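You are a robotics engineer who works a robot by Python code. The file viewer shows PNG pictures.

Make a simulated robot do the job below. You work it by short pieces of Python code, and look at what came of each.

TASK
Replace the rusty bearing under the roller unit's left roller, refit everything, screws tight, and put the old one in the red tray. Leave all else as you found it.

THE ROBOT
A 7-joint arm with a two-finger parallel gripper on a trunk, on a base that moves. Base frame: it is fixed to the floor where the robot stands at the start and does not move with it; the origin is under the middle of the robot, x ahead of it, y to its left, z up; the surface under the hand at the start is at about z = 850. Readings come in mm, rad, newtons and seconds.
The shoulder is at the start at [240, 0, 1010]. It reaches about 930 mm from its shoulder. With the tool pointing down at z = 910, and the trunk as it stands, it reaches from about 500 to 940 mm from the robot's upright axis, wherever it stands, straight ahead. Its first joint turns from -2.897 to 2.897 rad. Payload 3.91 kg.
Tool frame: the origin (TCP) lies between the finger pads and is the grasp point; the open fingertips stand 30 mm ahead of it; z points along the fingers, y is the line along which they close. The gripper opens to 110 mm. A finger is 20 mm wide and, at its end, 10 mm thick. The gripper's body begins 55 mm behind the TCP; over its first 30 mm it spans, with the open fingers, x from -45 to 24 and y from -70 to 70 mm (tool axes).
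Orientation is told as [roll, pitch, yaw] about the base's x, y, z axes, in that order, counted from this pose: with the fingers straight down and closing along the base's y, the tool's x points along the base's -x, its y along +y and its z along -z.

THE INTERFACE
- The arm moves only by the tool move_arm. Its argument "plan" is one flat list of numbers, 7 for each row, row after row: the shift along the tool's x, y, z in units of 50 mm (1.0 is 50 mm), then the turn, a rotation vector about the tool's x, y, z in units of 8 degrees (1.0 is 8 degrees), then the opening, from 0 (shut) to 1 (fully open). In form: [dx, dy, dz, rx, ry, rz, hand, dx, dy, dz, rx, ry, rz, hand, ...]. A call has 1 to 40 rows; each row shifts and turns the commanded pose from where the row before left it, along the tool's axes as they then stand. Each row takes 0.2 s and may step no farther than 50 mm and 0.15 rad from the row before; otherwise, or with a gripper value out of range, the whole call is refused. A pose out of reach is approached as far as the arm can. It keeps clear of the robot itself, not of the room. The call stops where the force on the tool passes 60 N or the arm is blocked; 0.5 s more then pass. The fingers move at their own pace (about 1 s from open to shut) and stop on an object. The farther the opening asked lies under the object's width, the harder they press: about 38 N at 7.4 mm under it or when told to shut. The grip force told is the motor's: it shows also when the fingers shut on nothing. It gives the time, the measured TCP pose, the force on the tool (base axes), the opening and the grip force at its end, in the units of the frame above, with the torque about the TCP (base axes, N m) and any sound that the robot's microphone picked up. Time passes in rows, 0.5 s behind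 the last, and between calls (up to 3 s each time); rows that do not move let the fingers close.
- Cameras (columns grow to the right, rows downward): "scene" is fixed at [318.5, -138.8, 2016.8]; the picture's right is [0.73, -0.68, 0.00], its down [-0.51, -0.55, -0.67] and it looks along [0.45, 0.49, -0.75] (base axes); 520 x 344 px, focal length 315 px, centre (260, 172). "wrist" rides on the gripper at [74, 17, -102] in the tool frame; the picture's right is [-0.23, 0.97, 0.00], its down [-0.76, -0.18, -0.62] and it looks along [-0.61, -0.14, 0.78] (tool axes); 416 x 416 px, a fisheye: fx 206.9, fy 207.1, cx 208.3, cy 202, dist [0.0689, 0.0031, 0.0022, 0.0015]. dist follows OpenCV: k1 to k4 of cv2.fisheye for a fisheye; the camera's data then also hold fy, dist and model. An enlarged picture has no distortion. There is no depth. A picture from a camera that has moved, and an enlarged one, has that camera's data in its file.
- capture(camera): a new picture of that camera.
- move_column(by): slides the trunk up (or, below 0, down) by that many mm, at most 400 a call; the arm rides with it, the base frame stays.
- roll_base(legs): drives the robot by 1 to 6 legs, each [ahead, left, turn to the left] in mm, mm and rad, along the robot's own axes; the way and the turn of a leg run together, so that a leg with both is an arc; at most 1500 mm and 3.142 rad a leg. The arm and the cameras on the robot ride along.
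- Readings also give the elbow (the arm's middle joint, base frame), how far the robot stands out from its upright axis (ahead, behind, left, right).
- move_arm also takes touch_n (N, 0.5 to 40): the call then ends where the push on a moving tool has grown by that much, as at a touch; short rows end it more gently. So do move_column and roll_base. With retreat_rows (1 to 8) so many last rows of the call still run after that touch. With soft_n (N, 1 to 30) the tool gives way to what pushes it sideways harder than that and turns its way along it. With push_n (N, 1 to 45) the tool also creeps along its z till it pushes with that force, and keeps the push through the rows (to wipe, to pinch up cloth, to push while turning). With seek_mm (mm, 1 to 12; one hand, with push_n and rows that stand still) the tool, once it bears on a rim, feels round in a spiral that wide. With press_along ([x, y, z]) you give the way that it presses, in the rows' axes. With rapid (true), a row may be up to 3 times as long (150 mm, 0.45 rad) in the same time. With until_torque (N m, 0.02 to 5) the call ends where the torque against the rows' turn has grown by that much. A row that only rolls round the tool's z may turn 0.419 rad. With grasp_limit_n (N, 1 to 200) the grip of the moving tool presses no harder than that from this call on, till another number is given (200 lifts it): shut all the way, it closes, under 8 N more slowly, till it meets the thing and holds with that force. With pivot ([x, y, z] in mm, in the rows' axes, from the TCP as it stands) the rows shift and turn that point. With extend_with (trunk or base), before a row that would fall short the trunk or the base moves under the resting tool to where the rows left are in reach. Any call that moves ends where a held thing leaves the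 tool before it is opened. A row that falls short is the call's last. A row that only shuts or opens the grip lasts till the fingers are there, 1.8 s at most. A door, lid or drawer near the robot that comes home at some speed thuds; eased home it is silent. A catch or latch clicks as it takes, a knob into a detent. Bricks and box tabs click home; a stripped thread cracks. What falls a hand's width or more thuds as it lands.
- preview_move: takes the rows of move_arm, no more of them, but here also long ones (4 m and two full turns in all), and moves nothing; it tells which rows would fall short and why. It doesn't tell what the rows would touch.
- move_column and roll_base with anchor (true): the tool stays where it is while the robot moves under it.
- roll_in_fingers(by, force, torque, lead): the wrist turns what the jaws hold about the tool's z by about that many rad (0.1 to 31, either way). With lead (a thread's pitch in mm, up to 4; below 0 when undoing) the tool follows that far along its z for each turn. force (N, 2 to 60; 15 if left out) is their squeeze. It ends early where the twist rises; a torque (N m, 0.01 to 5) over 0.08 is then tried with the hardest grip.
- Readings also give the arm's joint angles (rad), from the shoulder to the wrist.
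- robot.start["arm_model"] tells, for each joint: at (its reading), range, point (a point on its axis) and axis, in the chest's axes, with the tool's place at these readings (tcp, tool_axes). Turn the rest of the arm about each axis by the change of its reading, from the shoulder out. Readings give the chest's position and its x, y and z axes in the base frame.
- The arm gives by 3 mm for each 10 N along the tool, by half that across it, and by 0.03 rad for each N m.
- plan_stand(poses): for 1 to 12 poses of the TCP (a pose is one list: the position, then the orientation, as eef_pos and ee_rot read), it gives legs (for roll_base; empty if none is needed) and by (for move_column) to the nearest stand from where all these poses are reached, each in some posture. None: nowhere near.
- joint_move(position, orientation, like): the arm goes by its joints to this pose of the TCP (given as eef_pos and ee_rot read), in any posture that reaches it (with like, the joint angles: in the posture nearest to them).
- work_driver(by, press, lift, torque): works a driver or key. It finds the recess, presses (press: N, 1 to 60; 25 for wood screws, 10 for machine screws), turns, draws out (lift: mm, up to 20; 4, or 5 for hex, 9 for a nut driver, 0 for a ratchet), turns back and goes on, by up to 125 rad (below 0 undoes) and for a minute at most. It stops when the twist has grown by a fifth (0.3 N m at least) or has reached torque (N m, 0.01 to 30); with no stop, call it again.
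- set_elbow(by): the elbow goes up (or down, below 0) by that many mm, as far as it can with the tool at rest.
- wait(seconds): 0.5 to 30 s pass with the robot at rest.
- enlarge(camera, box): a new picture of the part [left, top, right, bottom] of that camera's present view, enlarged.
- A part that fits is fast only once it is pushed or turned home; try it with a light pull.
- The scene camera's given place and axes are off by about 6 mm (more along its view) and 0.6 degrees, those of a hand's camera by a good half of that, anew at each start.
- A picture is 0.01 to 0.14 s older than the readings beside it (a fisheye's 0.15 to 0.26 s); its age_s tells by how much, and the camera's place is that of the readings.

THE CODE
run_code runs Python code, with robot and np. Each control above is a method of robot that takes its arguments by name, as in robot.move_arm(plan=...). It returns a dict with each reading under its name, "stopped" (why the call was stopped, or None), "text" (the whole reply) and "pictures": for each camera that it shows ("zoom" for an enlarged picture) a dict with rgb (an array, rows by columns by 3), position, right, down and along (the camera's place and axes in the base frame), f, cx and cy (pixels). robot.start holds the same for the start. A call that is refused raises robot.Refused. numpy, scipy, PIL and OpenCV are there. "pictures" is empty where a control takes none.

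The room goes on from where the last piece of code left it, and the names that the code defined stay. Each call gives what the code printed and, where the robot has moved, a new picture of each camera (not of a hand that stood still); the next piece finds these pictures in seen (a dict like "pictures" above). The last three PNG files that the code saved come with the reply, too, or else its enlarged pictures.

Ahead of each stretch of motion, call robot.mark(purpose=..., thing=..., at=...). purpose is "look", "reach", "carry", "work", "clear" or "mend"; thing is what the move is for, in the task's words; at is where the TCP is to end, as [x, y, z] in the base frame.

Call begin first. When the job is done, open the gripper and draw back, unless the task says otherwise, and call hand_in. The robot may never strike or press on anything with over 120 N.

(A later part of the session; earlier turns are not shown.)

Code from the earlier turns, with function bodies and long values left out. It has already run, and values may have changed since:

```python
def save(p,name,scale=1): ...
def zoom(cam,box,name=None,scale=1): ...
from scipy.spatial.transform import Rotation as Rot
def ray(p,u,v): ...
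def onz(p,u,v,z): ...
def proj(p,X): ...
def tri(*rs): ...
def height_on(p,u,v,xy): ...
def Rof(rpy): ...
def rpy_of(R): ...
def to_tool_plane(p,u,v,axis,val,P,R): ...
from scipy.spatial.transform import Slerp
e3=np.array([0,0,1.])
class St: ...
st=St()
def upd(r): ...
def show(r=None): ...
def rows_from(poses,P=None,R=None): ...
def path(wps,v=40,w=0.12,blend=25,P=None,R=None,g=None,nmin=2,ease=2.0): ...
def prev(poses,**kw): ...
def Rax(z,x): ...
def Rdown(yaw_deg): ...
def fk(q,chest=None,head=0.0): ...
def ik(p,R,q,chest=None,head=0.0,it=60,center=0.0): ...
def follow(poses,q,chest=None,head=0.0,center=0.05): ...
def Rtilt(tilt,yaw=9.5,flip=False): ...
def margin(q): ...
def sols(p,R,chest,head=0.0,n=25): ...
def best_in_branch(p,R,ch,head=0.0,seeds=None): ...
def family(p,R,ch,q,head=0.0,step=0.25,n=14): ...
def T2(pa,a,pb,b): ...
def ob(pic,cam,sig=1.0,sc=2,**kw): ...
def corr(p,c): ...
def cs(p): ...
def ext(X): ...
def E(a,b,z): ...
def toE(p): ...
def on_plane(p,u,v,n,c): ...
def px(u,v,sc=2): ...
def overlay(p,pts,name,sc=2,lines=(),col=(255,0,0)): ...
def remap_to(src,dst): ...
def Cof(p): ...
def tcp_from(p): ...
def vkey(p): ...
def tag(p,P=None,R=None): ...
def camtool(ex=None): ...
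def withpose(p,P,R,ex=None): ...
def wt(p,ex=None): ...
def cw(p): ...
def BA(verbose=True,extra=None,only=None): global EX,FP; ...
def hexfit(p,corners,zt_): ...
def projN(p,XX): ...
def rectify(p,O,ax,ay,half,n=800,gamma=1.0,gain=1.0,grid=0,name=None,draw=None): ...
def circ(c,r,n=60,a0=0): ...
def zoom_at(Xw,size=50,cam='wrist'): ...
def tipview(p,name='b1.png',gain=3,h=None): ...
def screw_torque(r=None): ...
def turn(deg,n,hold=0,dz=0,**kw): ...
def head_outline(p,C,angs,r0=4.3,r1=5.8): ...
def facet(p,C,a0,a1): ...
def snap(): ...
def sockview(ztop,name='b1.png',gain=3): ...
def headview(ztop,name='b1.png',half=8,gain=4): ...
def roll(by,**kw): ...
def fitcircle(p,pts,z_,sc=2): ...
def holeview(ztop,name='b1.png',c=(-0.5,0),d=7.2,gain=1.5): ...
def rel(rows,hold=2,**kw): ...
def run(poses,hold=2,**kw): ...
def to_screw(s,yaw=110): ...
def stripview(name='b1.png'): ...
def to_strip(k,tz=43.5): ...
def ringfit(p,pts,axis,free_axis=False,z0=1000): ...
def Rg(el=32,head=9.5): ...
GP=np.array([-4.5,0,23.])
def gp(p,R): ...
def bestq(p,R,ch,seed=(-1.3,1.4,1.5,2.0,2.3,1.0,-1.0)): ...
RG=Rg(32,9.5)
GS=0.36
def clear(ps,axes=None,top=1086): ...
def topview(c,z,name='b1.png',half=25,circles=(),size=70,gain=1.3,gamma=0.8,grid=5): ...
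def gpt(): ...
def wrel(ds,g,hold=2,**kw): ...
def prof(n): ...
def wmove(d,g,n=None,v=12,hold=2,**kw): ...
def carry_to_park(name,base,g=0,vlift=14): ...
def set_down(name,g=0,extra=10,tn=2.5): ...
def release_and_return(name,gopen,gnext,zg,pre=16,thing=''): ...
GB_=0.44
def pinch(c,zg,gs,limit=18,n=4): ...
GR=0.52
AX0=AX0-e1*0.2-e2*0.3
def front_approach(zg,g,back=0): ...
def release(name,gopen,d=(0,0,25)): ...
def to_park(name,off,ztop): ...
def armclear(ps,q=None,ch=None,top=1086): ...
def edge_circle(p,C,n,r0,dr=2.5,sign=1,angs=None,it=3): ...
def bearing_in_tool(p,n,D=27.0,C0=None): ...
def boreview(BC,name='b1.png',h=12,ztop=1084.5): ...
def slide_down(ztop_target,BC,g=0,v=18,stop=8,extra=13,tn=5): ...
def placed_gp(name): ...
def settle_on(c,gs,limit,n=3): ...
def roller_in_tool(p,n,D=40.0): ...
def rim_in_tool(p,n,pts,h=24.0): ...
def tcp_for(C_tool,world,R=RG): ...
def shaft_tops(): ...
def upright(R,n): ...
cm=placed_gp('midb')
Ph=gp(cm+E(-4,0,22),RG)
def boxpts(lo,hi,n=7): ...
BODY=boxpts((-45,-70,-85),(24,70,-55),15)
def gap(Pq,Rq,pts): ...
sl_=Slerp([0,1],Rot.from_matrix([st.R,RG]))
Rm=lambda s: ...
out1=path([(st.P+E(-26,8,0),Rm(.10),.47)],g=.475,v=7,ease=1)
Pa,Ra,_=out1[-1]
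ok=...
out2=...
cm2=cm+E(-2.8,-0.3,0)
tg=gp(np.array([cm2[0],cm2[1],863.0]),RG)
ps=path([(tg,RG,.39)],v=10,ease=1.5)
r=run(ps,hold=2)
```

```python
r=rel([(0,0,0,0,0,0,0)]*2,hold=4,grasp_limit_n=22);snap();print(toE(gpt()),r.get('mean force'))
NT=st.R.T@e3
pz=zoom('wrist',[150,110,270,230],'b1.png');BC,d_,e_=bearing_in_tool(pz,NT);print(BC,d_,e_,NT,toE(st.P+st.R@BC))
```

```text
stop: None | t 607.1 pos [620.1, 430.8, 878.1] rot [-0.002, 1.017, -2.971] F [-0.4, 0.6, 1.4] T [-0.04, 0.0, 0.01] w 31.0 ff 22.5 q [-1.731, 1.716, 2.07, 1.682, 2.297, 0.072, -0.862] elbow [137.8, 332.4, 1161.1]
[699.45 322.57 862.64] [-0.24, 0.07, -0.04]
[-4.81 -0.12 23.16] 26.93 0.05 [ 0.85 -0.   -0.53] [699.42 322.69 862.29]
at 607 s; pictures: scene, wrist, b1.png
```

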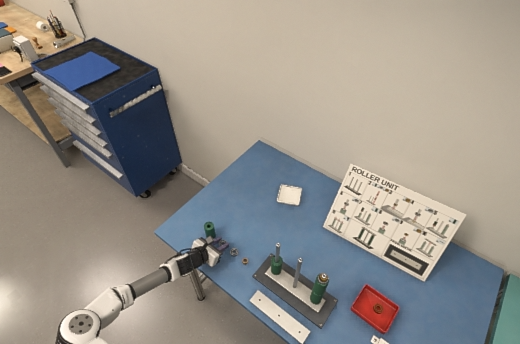

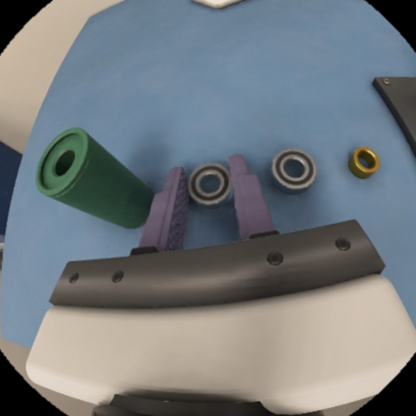

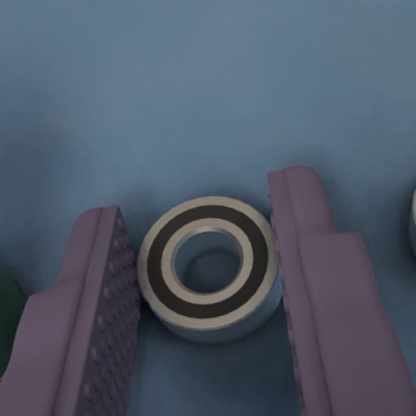

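```python
def to_shaft(Ctool,h,gap_=5,lift=70,R=None,v=36):
    R=RG if R is None else R
    top=AX0.copy();top[2]=0;T=tcp_for(Ctool,top+e3*(1084.5+h+gap_),R)
    return path([(st.P+E(-3,-4,lift),R,0),(T+E(-8,75,18),R,0),(T+E(0,0,16),R,0),(T,R,0)],g=0,v=v,blend=45,ease=2.5),T
ps,T=to_shaft(BC,12)
print(toE(AX0),len(ps),clear(ps),armclear(ps));pv=prev(ps)
for p_,R_,g_ in ps: print(np.round(toE(p_+R_@BC)))
```

```text
[727.   79.7   0. ] 14 [169, 168, 165, 150, 127, 105, 85, 62, 37, 20, 24, 25, 24, 21] ([250, 250, 247, 232, 209, 186, 165, 150, 142, 136, 127, 118, 113, 108], array([-1.62,  2.01,  1.52,  2.11,  2.06,  0.7 , -1.13]), np.float64(0.0), np.float64(0.01), array([ 182.5 ,  299.1 , 1275.95]))
every row is in reach
[699. 322. 870.]
[698. 321. 890.]
[697. 317. 919.]
[699. 301. 951.]
[702. 276. 981.]
[ 706.  252. 1009.]
[ 709.  227. 1037.]
[ 712.  202. 1065.]
[ 716.  177. 1093.]
[ 720.  148. 1113.]
[ 723.  114. 1118.]
[ 727.   84. 1114.]
[ 727.   80. 1108.]
[ 727.   80. 1102.]
at 607 s; pictures: scene, wrist
```

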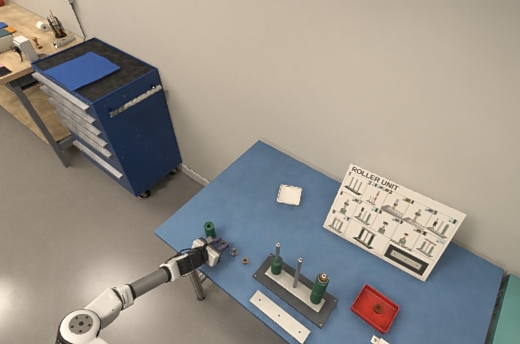

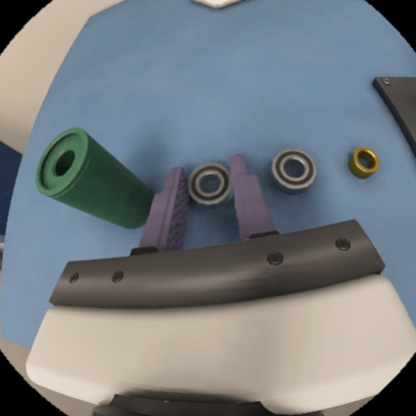

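```python
robot.mark(purpose='carry',thing='middle bearing',at=[float(x) for x in T])
r=run(ps,hold=3);snap()
pz=zoom('wrist',[150,110,270,230],'b2.png');print(bearing_in_tool(pz,NT),np.round(Rot.from_matrix(RG.T@st.R).as_rotvec(degrees=True),2))
pb=boreview(BC)
```

```text
stop: None | t 611.7 pos [685.3, 195.7, 1118.8] rot [-0.004, 1.015, -2.981] F [-0.3, -1.2, -1.2] T [-0.02, 0.02, 0.01] w 31.0 ff 22.4 q [-1.604, 1.815, 1.414, 2.115, 2.08, 0.866, -1.002] elbow [185.9, 319.6, 1213.6]
(array([-4.55, -0.13, 22.86]), np.float64(27.01), 0.057) [-0.04  0.16  0.21]
ring top [ 725.95   79.55 1102.77] gap to shaft top 6.3
at 612 s; pictures: scene, wrist, b2.png, b1.png
```

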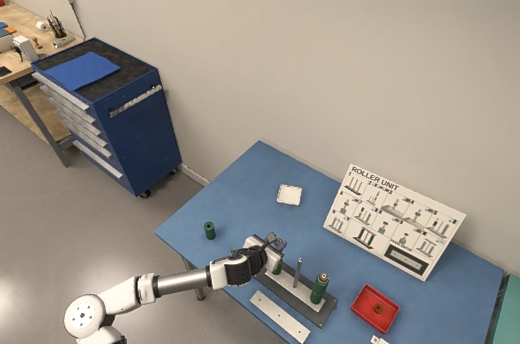

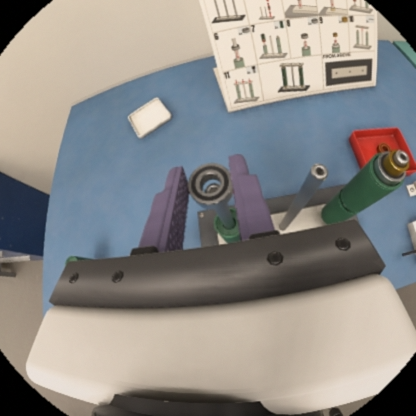

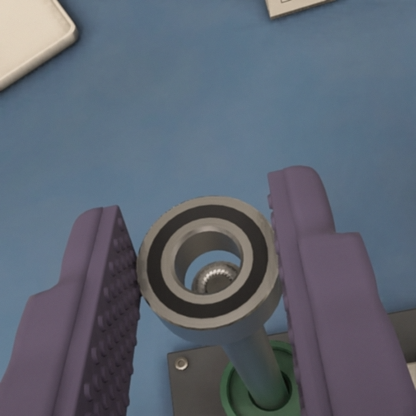

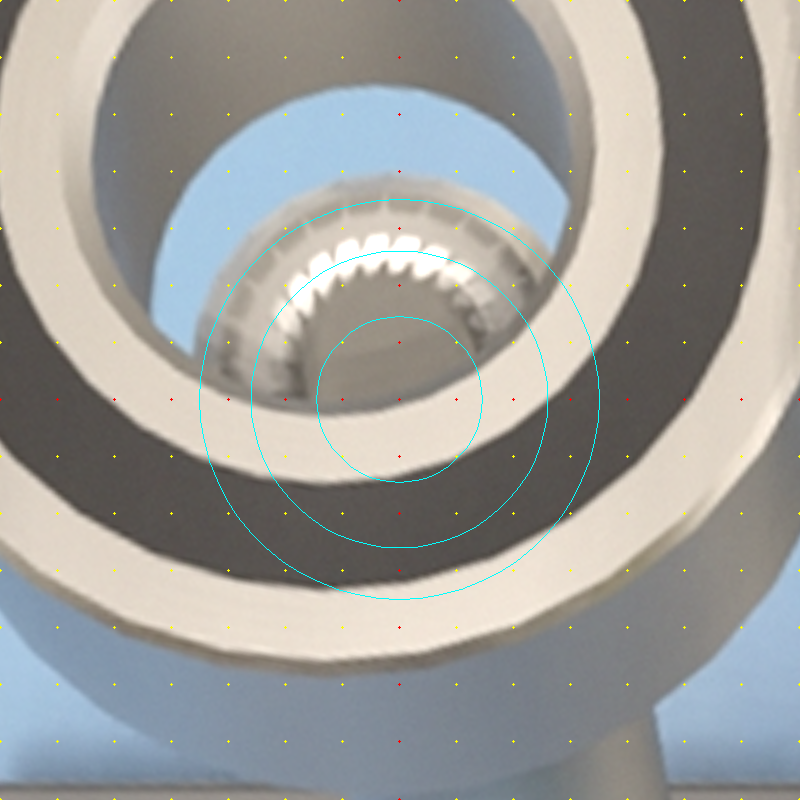

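```python
BC=np.array([-4.68,-0.12,23.0])
r=wrel([(0.7,0.15,-2),(0.5,0.15,-2)]+[(0,0,-2.5)]*7,0,hold=1,touch_n=4);snap();print(toE(st.P+st.R@BC))
pz=zoom('wrist',[150,110,270,230],'b2.png')
```

```text
stop: None | t 613.9 pos [686.7, 195.3, 1096.4] rot [-0.004, 1.015, -2.981] F [0.0, -0.2, 0.7] T [0.04, 0.03, -0.03] w 31.0 ff 21.6 q [-1.597, 1.775, 1.45, 2.128, 2.149, 0.864, -1.025] elbow [191.2, 324.0, 1200.2]
[ 727.02   79.71 1080.63]
at 614 s; pictures: scene, wrist, b2.png
```

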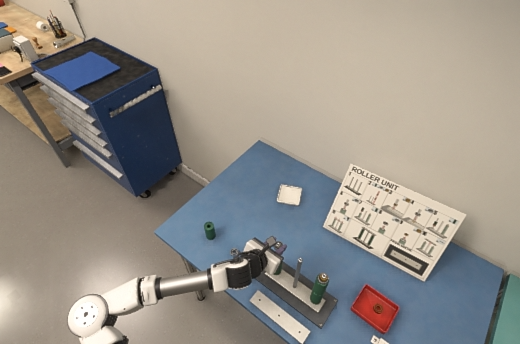

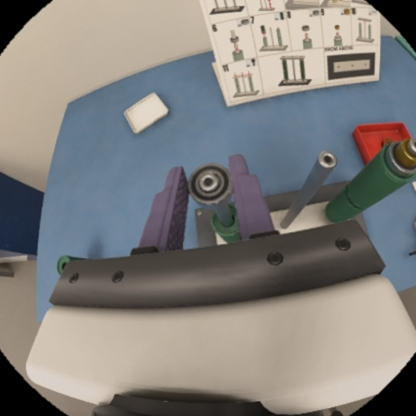

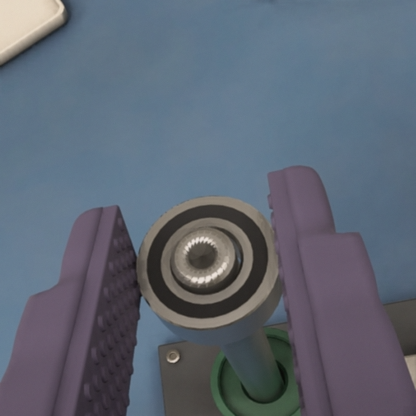

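```python
C_=st.P+st.R@BC
robot.mark(purpose='carry',thing='middle bearing',at=[float(x) for x in st.P+e3*(981.5-C_[2])])
r=slide_down(981.5,BC)
pz=zoom('wrist',[150,110,270,230],'b2.png')
```

```text
every row is in reach
stop: None | t 615.8 pos [687.2, 195.3, 1006.6] rot [-0.004, 1.015, -2.981] F [-1.5, 0.4, -0.2] T [0.03, 0.04, 0.02] w 31.0 ff 22.5 q [-1.585, 1.613, 1.623, 2.155, 2.429, 0.845, -1.105] elbow [193.7, 332.0, 1135.3]
stop: stopped in row 7: the force on the tool changed by as much as was asked; the commanded pose now lies on the row's line, as far along as the tool got | t 617.6 pos [686.0, 194.8, 997.0] rot [-0.003, 1.023, -2.983] F [0.3, -0.2, 0.2] T [0.01, -0.01, 0.04] w 31.0 ff 21.7 q [-1.588, 1.585, 1.634, 2.159, 2.466, 0.846, -1.108] elbow [191.8, 329.3, 1128.1]
top at [726.8   79.47 981.84] None
at 618 s; pictures: scene, wrist, b2.png
```

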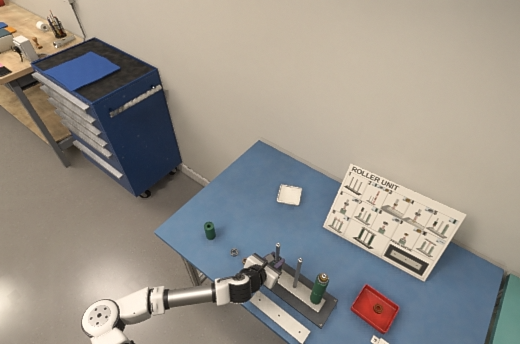

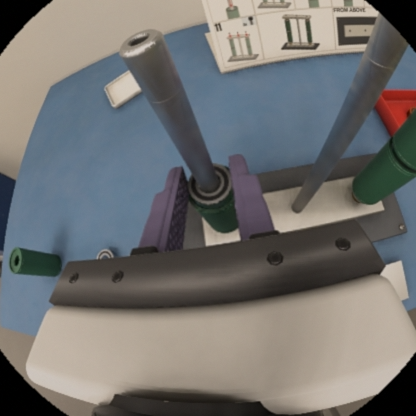

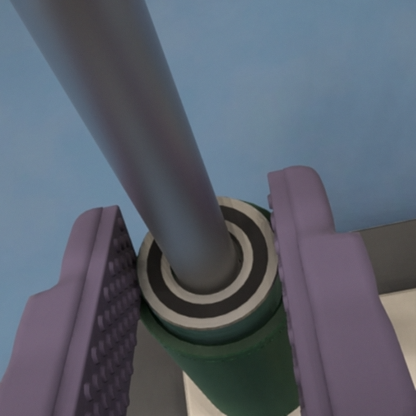

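```python
r=release('midb',GB_,(-42,0,28))
cu=placed_gp('rollU');ZT=RG[:,2]
Ph=gp(cu-ZT*42,RG)
ps=path([(st.P+E(-16,110,0),RG,.46),(Ph-ZT*28+E(0,-25,0),RG,.47),(Ph,RG,.47)],v=36,blend=30,ease=2)
print(clear(ps),[tuple(np.round(toE(p_+R_@GP)).astype(int).tolist()) for p_,R_,g_ in ps]);pv=prev(ps)
if 'every row' in pv['text'] and min(clear(ps))>=8:
    robot.mark(purpose='reach',thing='upper roller',at=[float(x) for x in gp(cu,RG)])
    r=run(ps,hold=2);snap();print(toE(gpt()))
    topview(cu,930,circles=(40,15.5),half=30)
    p_=zoom('scene',[255,232,305,285],'b2.png')
```

```text
stop: None | t 619.8 pos [645.8, 187.6, 1025.1] rot [-0.005, 1.024, -2.983] F [0.3, -0.2, 0.7] T [0.02, -0.02, 0.01] w 47.9 ff 0.0 q [-1.693, 1.637, 1.578, 2.286, 2.403, 0.871, -1.115] elbow [154.4, 332.6, 1148.3]
[24, 14, 26, 54, 86, 118, 151, 183, 218, 237, 243, 245] [(684, 88, 1009), (681, 110, 1009), (675, 145, 1009), (670, 180, 1008), (665, 214, 999), (659, 247, 987), (654, 280, 975), (648, 313, 962), (643, 347, 949), (649, 372, 938), (659, 384, 931), (664, 389, 928)]
every row is in reach
stop: None | t 622.7 pos [573.4, 491.5, 944.8] rot [0.009, 1.005, -2.965] F [-0.5, -0.8, -0.5] T [-0.01, -0.02, -0.02] w 51.2 ff 0.0 q [-1.92, 1.567, 1.738, 1.611, 1.29, 0.417, 0.337] elbow [75.5, 324.0, 1116.9]
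[662.85 389.38 929.23]
at 623 s; pictures: scene, wrist, b1.png, b2.png
```

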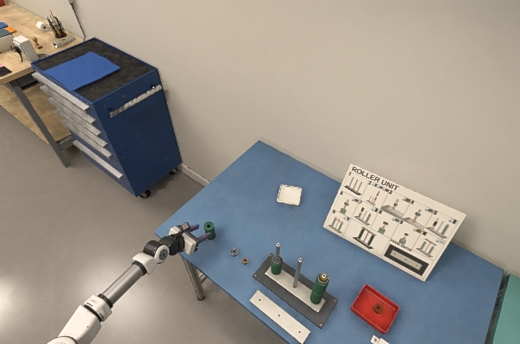

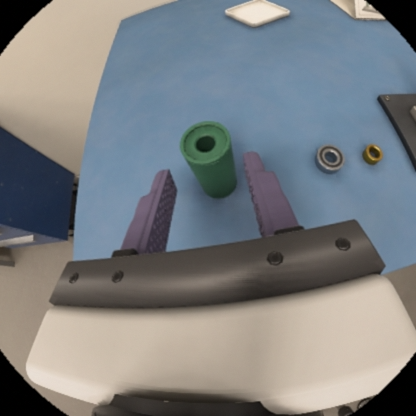

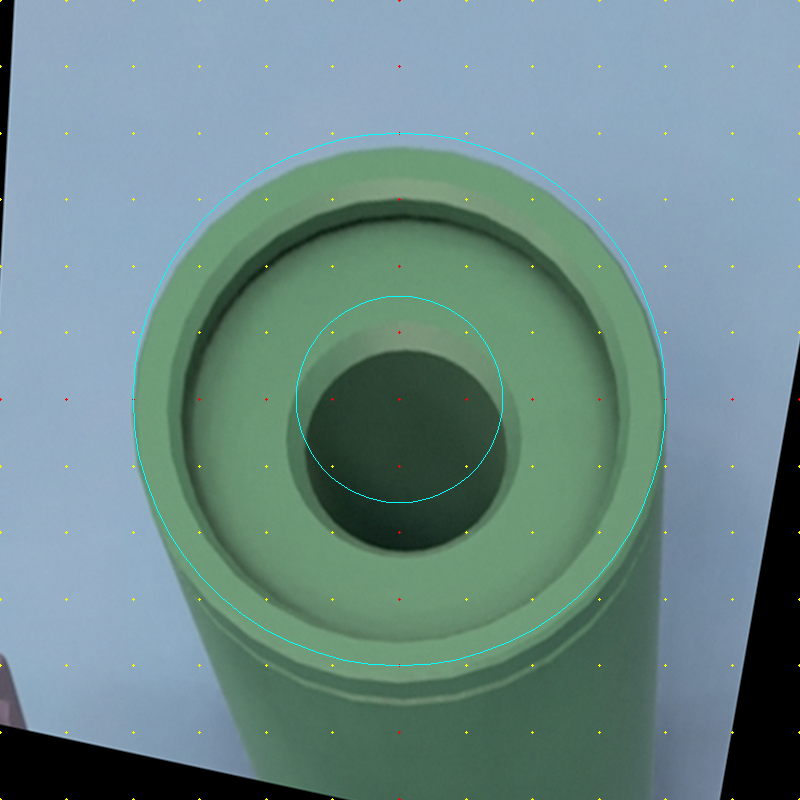

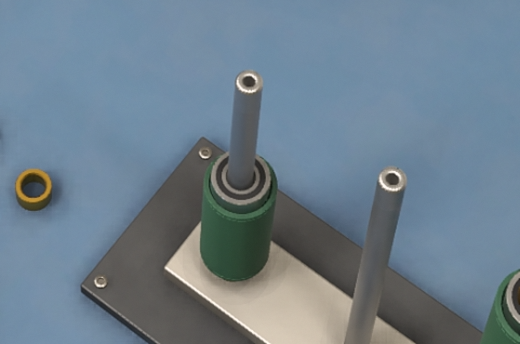

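```python
cu2=cu+E(-0.8,0,0)
tg=gp(cu2,RG)
ps=path([(tg,RG,.47)],v=13,ease=1.5)
ps=ps+[(tg,RG,.47),(tg,RG,0),(tg,RG,0)]
r=run(ps,hold=4,grasp_limit_n=28);snap();print(toE(gpt()),np.round(Rot.from_matrix(RG.T@st.R).as_rotvec(degrees=True),2),r.get('mean force'))
NT=st.R.T@e3
pz=zoom('wrist',[150,110,270,230],'b2.png')
topview(cu2,930,circles=(40,15.5),half=30)
```

```text
stop: None | t 626.4 pos [607.1, 496.1, 920.2] rot [-0.011, 1.016, -2.991] F [-0.9, -1.3, 0.3] T [0.0, -0.02, 0.01] w 39.5 ff 23.1 q [-1.819, 1.511, 1.749, 1.501, 1.302, 0.394, 0.375] elbow [112.5, 327.0, 1096.2]
[698.67 389.24 904.74] [-0.06  0.18  0.41] [0.02, -0.01, 0.2]
at 626 s; pictures: scene, wrist, b2.png, b1.png
```

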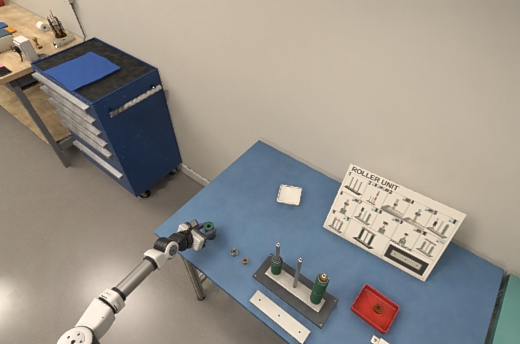

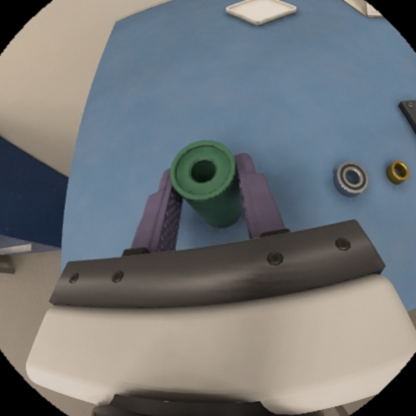

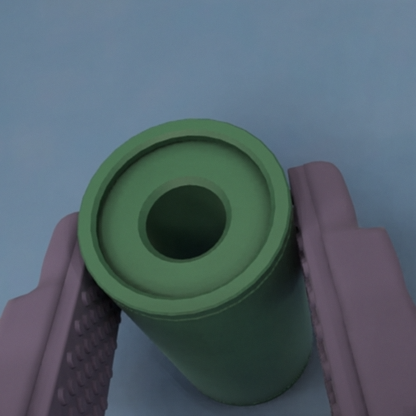

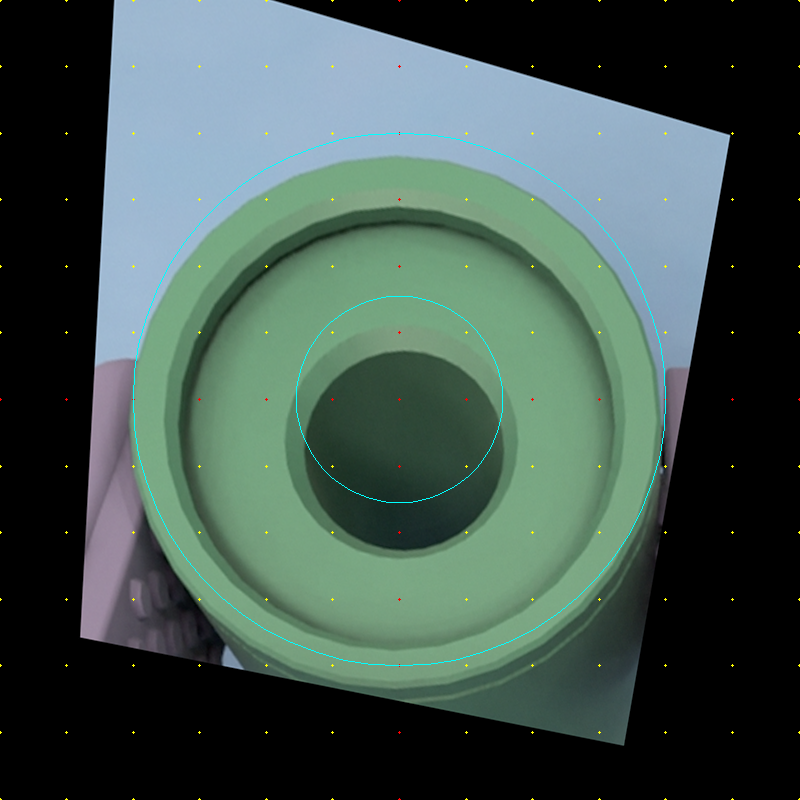

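```python
RCu=st.R.T@(np.array([*(cu2+E(-1.8,0.3,0))[:2],930.0])-st.P);print(RCu,NT)
pt_=wt(pz);Cq,dq,eq=edge_circle(pt_,RCu,NT,20,dr=1.2);print(Cq,dq,eq)
RU=upright(RG,NT)
ps,T=to_shaft(RCu,80,gap_=6,lift=80,R=RU)
print(len(ps),clear(ps),armclear(ps)[0]);pv=prev(ps)
print([tuple(np.round(toE(p_+R_@(RCu-80*NT))).astype(int).tolist()) for p_,R_,g_ in ps])
```

```text
[15.92 -0.07  7.99] [ 0.85 -0.01 -0.53]
[15.78 -0.25  7.77] 40.72049256870015 0.10999257726411216
16 [232, 231, 229, 216, 192, 165, 143, 122, 95, 72, 62, 64, 67, 65, 60, 54] [312, 312, 309, 297, 273, 246, 222, 202, 186, 176, 172, 168, 160, 153, 147, 142]
every row is in reach
[(696, 389, 858), (696, 388, 877), (695, 385, 905), (695, 372, 935), (698, 347, 960), (701, 319, 981), (704, 291, 1003), (707, 262, 1025), (710, 234, 1047), (713, 206, 1069), (717, 177, 1090), (720, 145, 1104), (724, 110, 1107), (727, 83, 1103), (727, 80, 1097), (727, 80, 1090)]
at 626 s; pictures: scene, wrist
```

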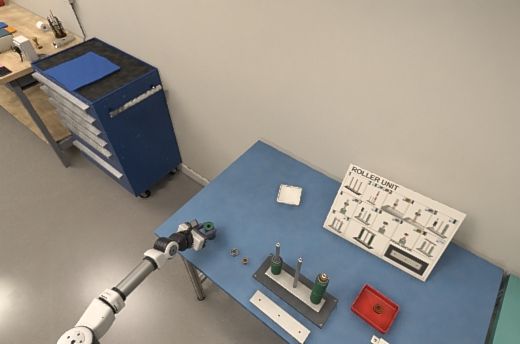

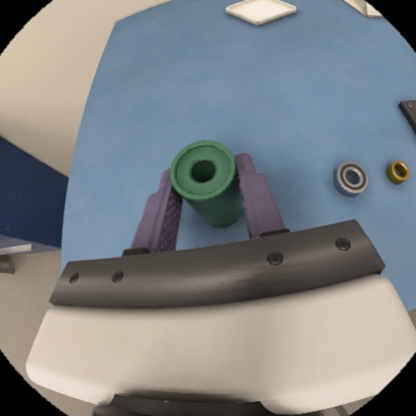

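```python
robot.mark(purpose='carry',thing='upper roller',at=[float(x) for x in T])
r=run(ps,hold=3);snap()
print('top',toE(st.P+st.R@RCu),'foot',toE(st.P+st.R@(RCu-80*NT)),'axis',toE(st.R@NT))
pz2=zoom('wrist',[150,110,270,230],'b2.png');print(edge_circle(wt(pz2),RCu,NT,20,dr=1.2))
tops=shaft_tops()
```

```text
stop: None | t 630.3 pos [689.4, 196.7, 1161.4] rot [-0.009, 1.016, -2.979] F [-0.1, -0.1, -0.7] T [-0.02, 0.0, 0.04] w 39.5 ff 22.9 q [-1.597, 1.868, 1.333, 2.061, 1.96, 0.897, -0.939] elbow [185.9, 314.8, 1235.3]
top [ 727.7    80.76 1171.97] foot [ 727.73   80.71 1091.97] axis [-0.  0.  1.]
(array([15.78, -0.15,  7.77]), np.float64(40.59210366392787), 0.12705254488034967)
[ 727.11   -5.65 1084.  ] 7.79 0.22
[ 726.94  -91.34 1084.  ] 8.04 0.21
at 630 s; pictures: scene, wrist, b2.png, b1.png, b3.png
```

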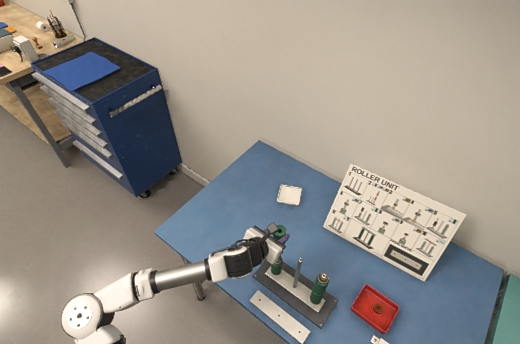

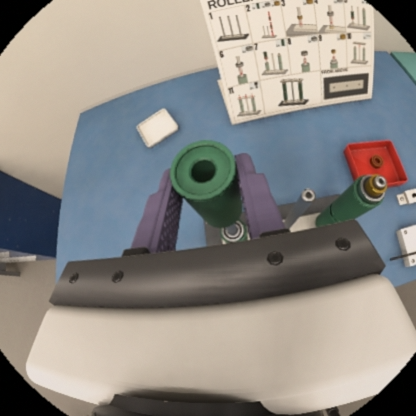

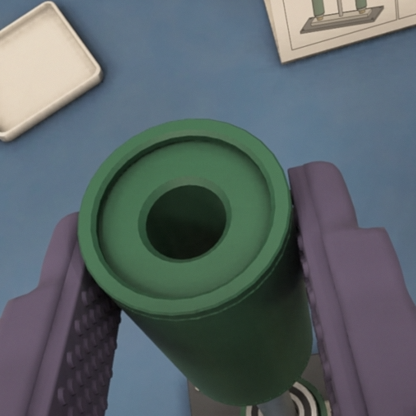

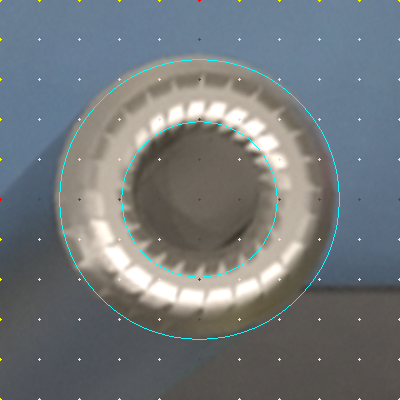

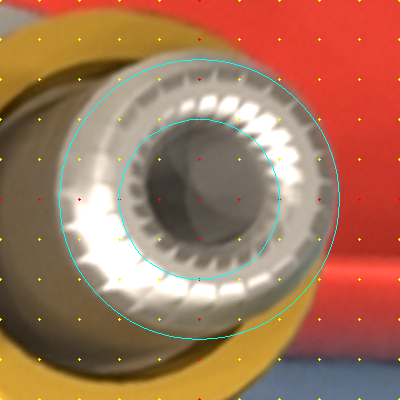

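```python
r=wrel([(-0.3,-0.5,-3),(-0.3,-0.5,-3)]+[(0,0,-3)]*8,0,hold=1,touch_n=4);snap();print(toE(st.P+st.R@RCu),toE(st.P+st.R@(RCu-80*NT)))
```

```text
stop: None | t 632.7 pos [687.6, 195.5, 1132.4] rot [-0.007, 1.013, -2.98] F [0.8, -0.7, -0.5] T [-0.01, 0.04, 0.0] w 39.5 ff 22.4 q [-1.593, 1.822, 1.384, 2.094, 2.047, 0.89, -0.981] elbow [189.5, 320.4, 1217.9]
[ 726.42   79.55 1142.33] [ 726.29   79.5  1062.33]
at 633 s; pictures: scene, wrist
```

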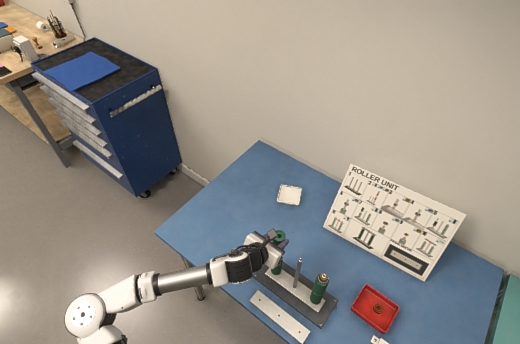

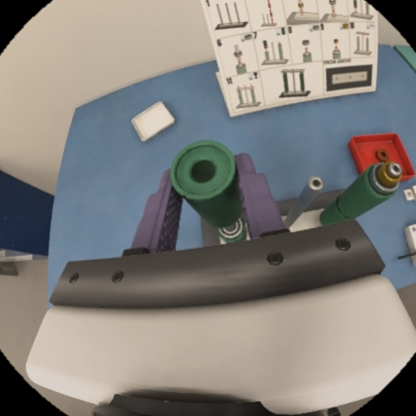

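```python
C_=st.P+st.R@RCu
robot.mark(purpose='carry',thing='upper roller',at=[float(x) for x in st.P+e3*(1058.7-C_[2])])
r=slide_down(1058.7,RCu,extra=14)
pz=zoom('wrist',[150,110,270,250],'b2.png')
```

```text
every row is in reach
stop: None | t 634.4 pos [689.8, 196.4, 1056.4] rot [-0.009, 1.015, -2.979] F [0.0, 0.1, -1.8] T [0.01, 0.0, -0.05] w 39.5 ff 21.9 q [-1.585, 1.7, 1.522, 2.147, 2.281, 0.871, -1.068] elbow [192.5, 327.5, 1171.0]
stop: stopped in row 6: the force on the tool changed by as much as was asked; the commanded pose now lies on the row's line, as far along as the tool got | t 636.0 pos [688.3, 194.9, 1049.9] rot [-0.009, 1.015, -2.979] F [-0.5, 0.1, 0.1] T [0.02, 0.01, -0.01] w 39.5 ff 22.2 q [-1.585, 1.682, 1.532, 2.149, 2.304, 0.873, -1.072] elbow [193.9, 328.1, 1160.9]
top at [ 726.7    79.33 1059.68] None
at 636 s; pictures: scene, wrist, b2.png
```

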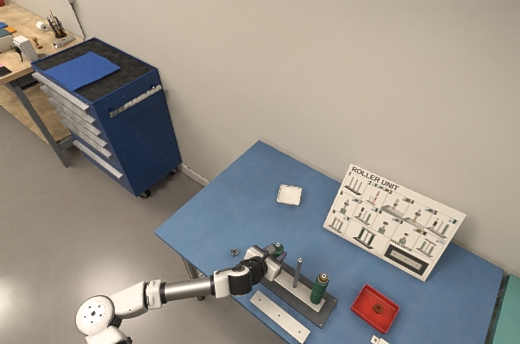

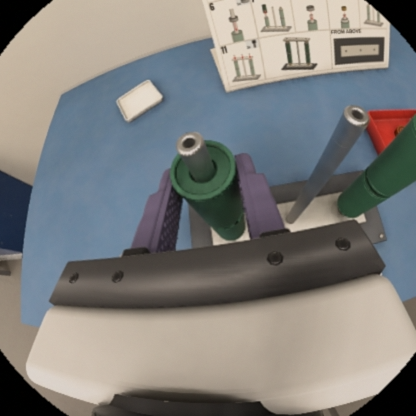

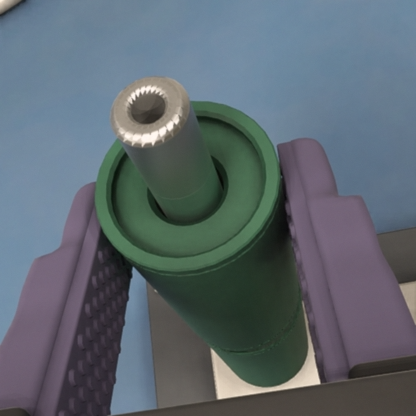

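```python
r=release('rollU',GR,(-50,0,30))
ct=placed_gp('topb')+E(-1.5,0,0)
Ph=gp(ct+E(-8,0,24),RG)
ps=path([(st.P+E(-12,95,-25),RG,.47),(Ph+E(-20,-8,45),RG,GB_),(Ph,RG,GB_)],v=36,blend=30,ease=2)
print(clear(ps),[tuple(np.round(toE(p_+R_@GP)).astype(int).tolist()) for p_,R_,g_ in ps]);pv=prev(ps)
if 'every row' in pv['text'] and min(clear(ps))>=10:
    robot.mark(purpose='reach',thing='top bearing',at=[float(x) for x in gp(ct,RG)])
    r=run(ps,hold=2);snap();print(toE(gpt()))
    topview(ct,862,circles=(32,14),half=25)
    p_=zoom('scene',[255,228,345,312],'b2.png')
```

```text
stop: None | t 638.2 pos [640.0, 188.3, 1078.4] rot [-0.009, 1.017, -2.979] F [0.0, 0.6, -0.5] T [0.03, -0.01, 0.03] w 57.3 ff 0.1 q [-1.714, 1.738, 1.445, 2.286, 2.21, 0.895, -1.072] elbow [147.9, 328.6, 1187.2]
[26, 19, 31, 55, 75, 95, 114, 122, 124, 123] [(678, 90, 1060), (675, 112, 1054), (671, 148, 1044), (668, 180, 1028), (668, 203, 1000), (669, 226, 970), (671, 248, 938), (679, 258, 911), (687, 261, 893), (690, 262, 886)]
every row is in reach
stop: None | t 640.7 pos [621.0, 369.4, 903.9] rot [-0.001, 1.013, -2.981] F [-0.4, 0.4, -0.3] T [0.0, -0.02, -0.01] w 48.5 ff 0.1 q [-1.855, 1.496, 1.808, 1.883, 2.194, 0.407, -0.557] elbow [94.2, 324.4, 1088.7]
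[690.43 261.25 887.98]
at 641 s; pictures: scene, wrist, b1.png, b2.png
```

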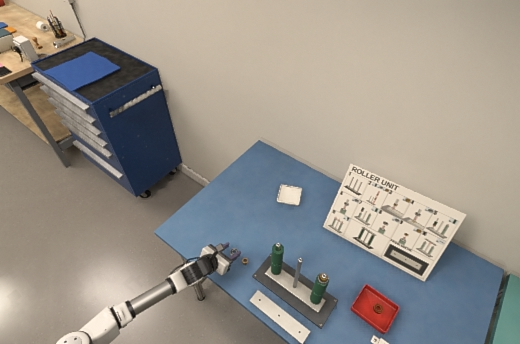

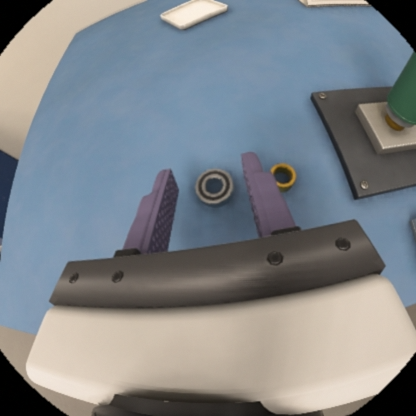

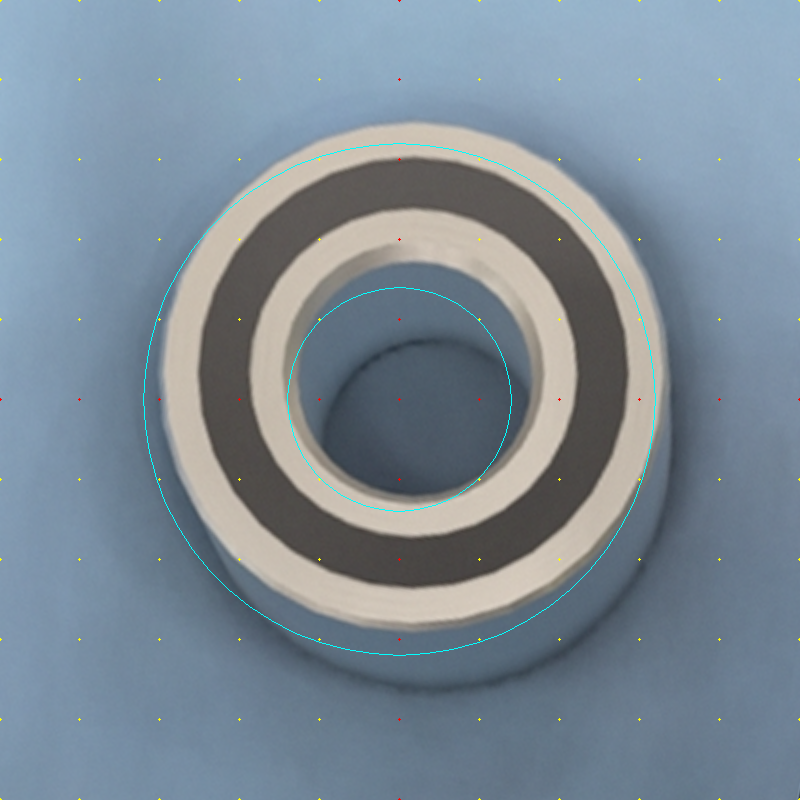

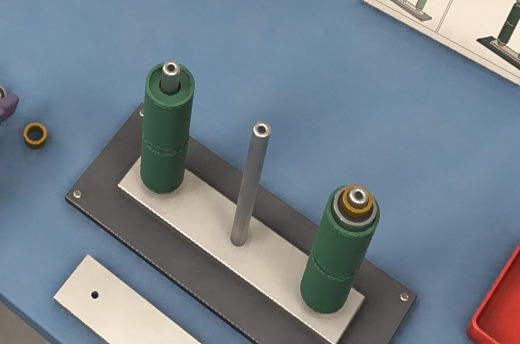

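```python
p_=zoom('wrist',[360,70,416,150],'b3.png')
ct2=ct+E(1.2,-0.9,0)
tg=gp(np.array([ct2[0],ct2[1],863.0]),RG)
ps=path([(tg,RG,.42)],v=9,ease=1.5)
ps=ps+[(tg,RG,.42),(tg,RG,0),(tg,RG,0)]
r=run(ps,hold=4,grasp_limit_n=22);snap();print(toE(gpt()),np.round(Rot.from_matrix(RG.T@st.R).as_rotvec(degrees=True),2),r.get('mean force'))
NT=st.R.T@e3
pz=zoom('wrist',[150,110,270,230],'b1.png');BC,d_,e_=bearing_in_tool(pz,NT);print(BC,d_,e_,NT,toE(st.P+st.R@BC),'top above gp',(BC-GP)@NT)
```

```text
stop: None | t 643.9 pos [628.1, 370.1, 878.7] rot [0.0, 1.013, -2.973] F [0.9, -0.4, -0.7] T [-0.03, 0.01, -0.02] w 30.8 ff 22.3 q [-1.834, 1.428, 1.82, 1.84, 2.248, 0.41, -0.552] elbow [105.1, 324.4, 1066.5]
[698.27 261.96 863.22] [ 0.14  0.04 -0.05] [0.02, 0.0, 0.04]
[-4.58 -0.1  24.02] 26.87 0.06 [ 0.85 -0.   -0.53] [699.09 262.06 862.61] top above gp -0.6089093058966116
at 644 s; pictures: scene, wrist, b3.png, b1.png
```

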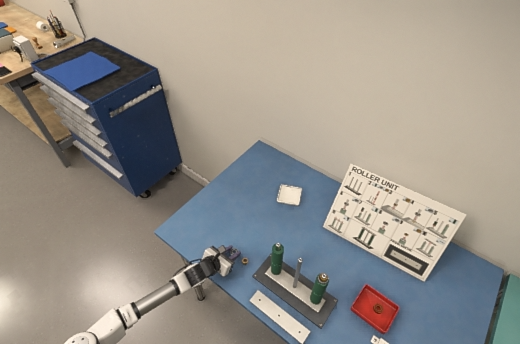

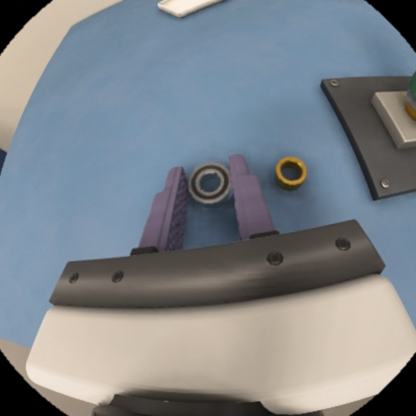

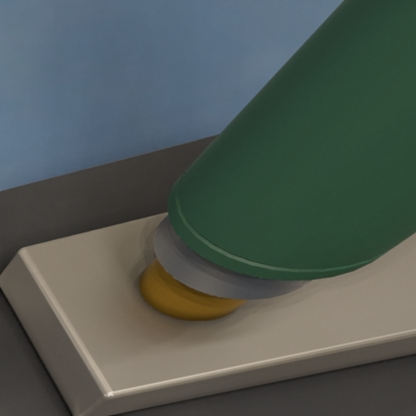

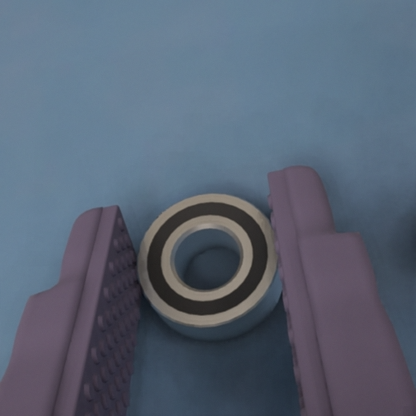

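```python
def to_shaft(Ctool,h,gap_=5,R=None,v=36,side=85):
    R=RG if R is None else R
    top=AX0.copy();top[2]=0;T=tcp_for(Ctool,top+e3*(1084.5+h+gap_),R)
    return path([(st.P+E(-3,-2,110),R,0),(T+E(-8,side,18),R,0),(T+E(0,6,15),R,0),(T,R,0)],g=0,v=v,blend=45,ease=3),T
ps,T=to_shaft(BC,12)
print(clear(ps),[tuple(np.round(toE(p_+R_@BC)).astype(int).tolist()) for p_,R_,g_ in ps]);pv=prev(ps)
if 'every row' in pv['text'] and min(clear(ps))>=18:
    robot.mark(purpose='carry',thing='top bearing',at=[float(x) for x in T])
    r=run(ps,hold=3);snap()
    pz=zoom('wrist',[150,110,270,230],'b2.png');print(bearing_in_tool(pz,NT),np.round(Rot.from_matrix(RG.T@st.R).as_rotvec(degrees=True),2))
    pb=boreview(BC)
```

```text
[117, 117, 118, 116, 108, 93, 74, 54, 33, 23, 23, 22, 22, 21] [(699, 262, 870), (698, 262, 886), (698, 261, 913), (697, 259, 949), (699, 250, 983), (703, 233, 1014), (707, 214, 1044), (712, 194, 1075), (717, 172, 1102), (721, 144, 1116), (725, 108, 1117), (727, 86, 1112), (727, 82, 1107), (727, 80, 1102)]
every row is in reach
stop: None | t 647.4 pos [687.2, 196.1, 1117.5] rot [0.002, 1.013, -2.973] F [-0.8, -0.1, 0.6] T [0.0, 0.04, 0.0] w 30.8 ff 21.6 q [-1.606, 1.847, 1.436, 2.11, 2.08, 0.838, -1.028] elbow [185.9, 317.6, 1225.0]
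(array([-4.63, -0.09, 24.11]), np.float64(26.86), 0.056) [ 0.06  0.03 -0.08]
ring top [ 728.35   80.38 1101.68] gap to shaft top 5.2
at 647 s; pictures: scene, wrist, b2.png, b1.png
```

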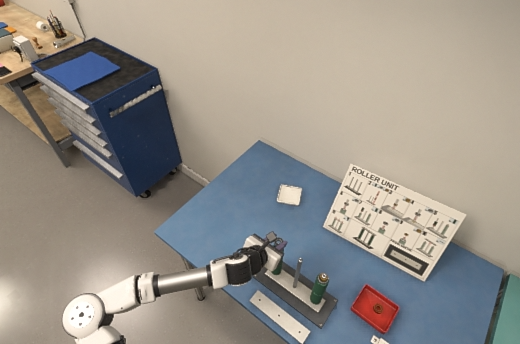

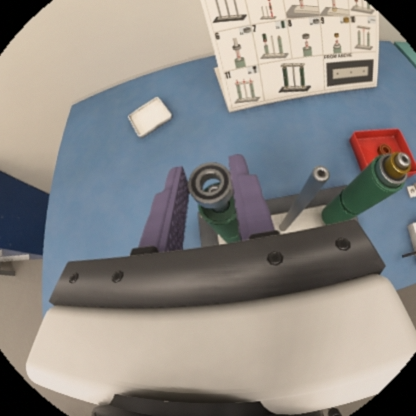

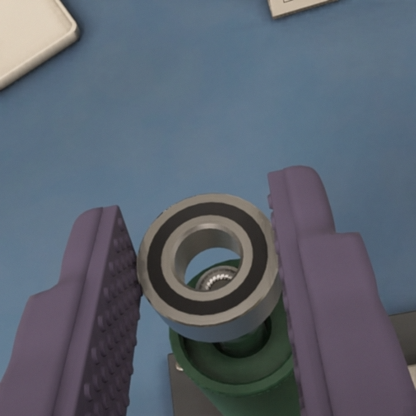

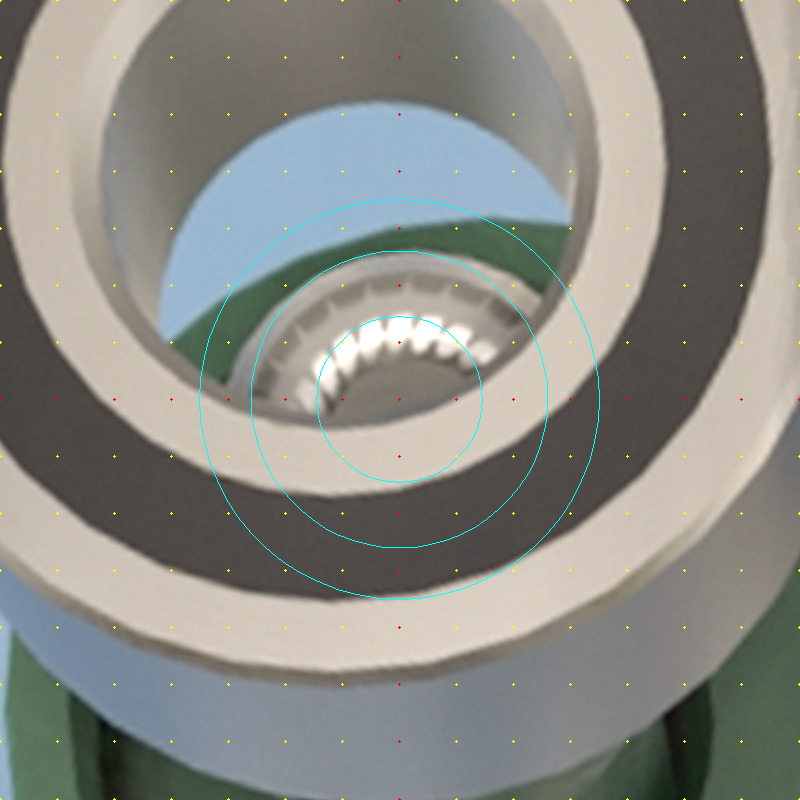

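```python
robot.mark(purpose='carry',thing='top bearing',at=[float(x) for x in st.P+E(-1.5,-0.5,-34)])
r=wrel([(-0.9,-0.3,-1.5),(-0.6,-0.2,-2)]+[(0,0,-2.5)]*3+[(0,0,-4.5)]*4+[(0,0,-2.2)]*5,0,hold=1,touch_n=5);snap();print(toE(st.P+st.R@BC))
pz=zoom('wrist',[150,110,270,230],'b2.png')
```

```text
stop: stopped in row 14: the force on the tool changed by as much as was asked; the commanded pose now lies on the row's line, as far along as the tool got | t 650.7 pos [685.2, 195.1, 1083.8] rot [0.0, 1.013, -2.973] F [0.1, -0.1, 0.7] T [0.04, -0.05, 0.02] w 30.8 ff 22.5 q [-1.602, 1.789, 1.497, 2.142, 2.192, 0.836, -1.077] elbow [187.1, 322.2, 1202.6]
[ 726.08   79.91 1067.81]
at 651 s; pictures: scene, wrist, b2.png
```

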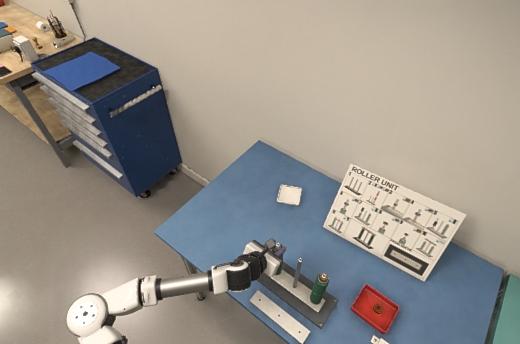

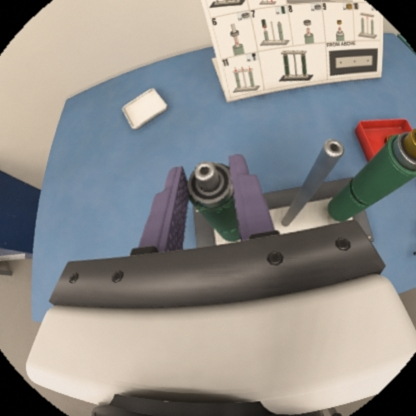

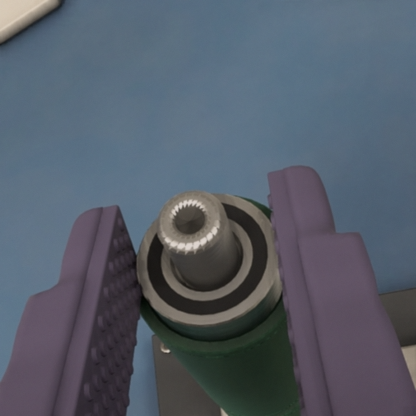

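```python
r=release('topb',GB_,(-42,0,28))
cs_=placed_gp('spacer')
Ph=gp(cs_+E(-8,0,24),RG)
ps=path([(st.P+E(-18,85,-25),RG,.42),(Ph+E(-20,0,55),RG,GS),(Ph,RG,GS)],v=36,blend=30,ease=2.5)
print(clear(ps),[tuple(np.round(toE(p_+R_@GP)).astype(int).tolist()) for p_,R_,g_ in ps]);pv=prev(ps)
if 'every row' in pv['text'] and min(clear(ps))>=10:
    robot.mark(purpose='reach',thing='top spacer',at=[float(x) for x in gp(cs_,RG)])
    r=run(ps,hold=2);snap();print(toE(gpt()))
    topview(cs_,862,circles=(22,15),half=20)
    p_=zoom('scene',[255,228,345,312],'b2.png')
```

```text
stop: None | t 653.0 pos [644.3, 187.6, 1111.7] rot [-0.001, 1.014, -2.974] F [-0.1, 0.2, -0.3] T [0.0, -0.02, -0.03] w 48.0 ff 0.1 q [-1.717, 1.841, 1.405, 2.246, 2.094, 0.846, -1.066] elbow [145.7, 317.4, 1225.3]
[30, 21, 23, 42, 52, 60, 68, 72, 70, 68, 67] [(682, 86, 1094), (678, 104, 1088), (672, 133, 1080), (667, 161, 1064), (667, 175, 1033), (669, 186, 999), (670, 197, 965), (675, 203, 930), (683, 204, 905), (689, 204, 890), (691, 204, 884)]
every row is in reach
stop: None | t 656.1 pos [630.2, 312.3, 899.7] rot [0.009, 1.005, -2.966] F [-0.5, -1.0, -0.1] T [0.01, 0.04, -0.01] w 40.0 ff 0.0 q [-1.836, 1.426, 1.794, 2.005, 2.423, 0.546, -0.761] elbow [104.0, 323.7, 1066.0]
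[689.8  204.6  883.56]
at 656 s; pictures: scene, wrist, b1.png, b2.png
```

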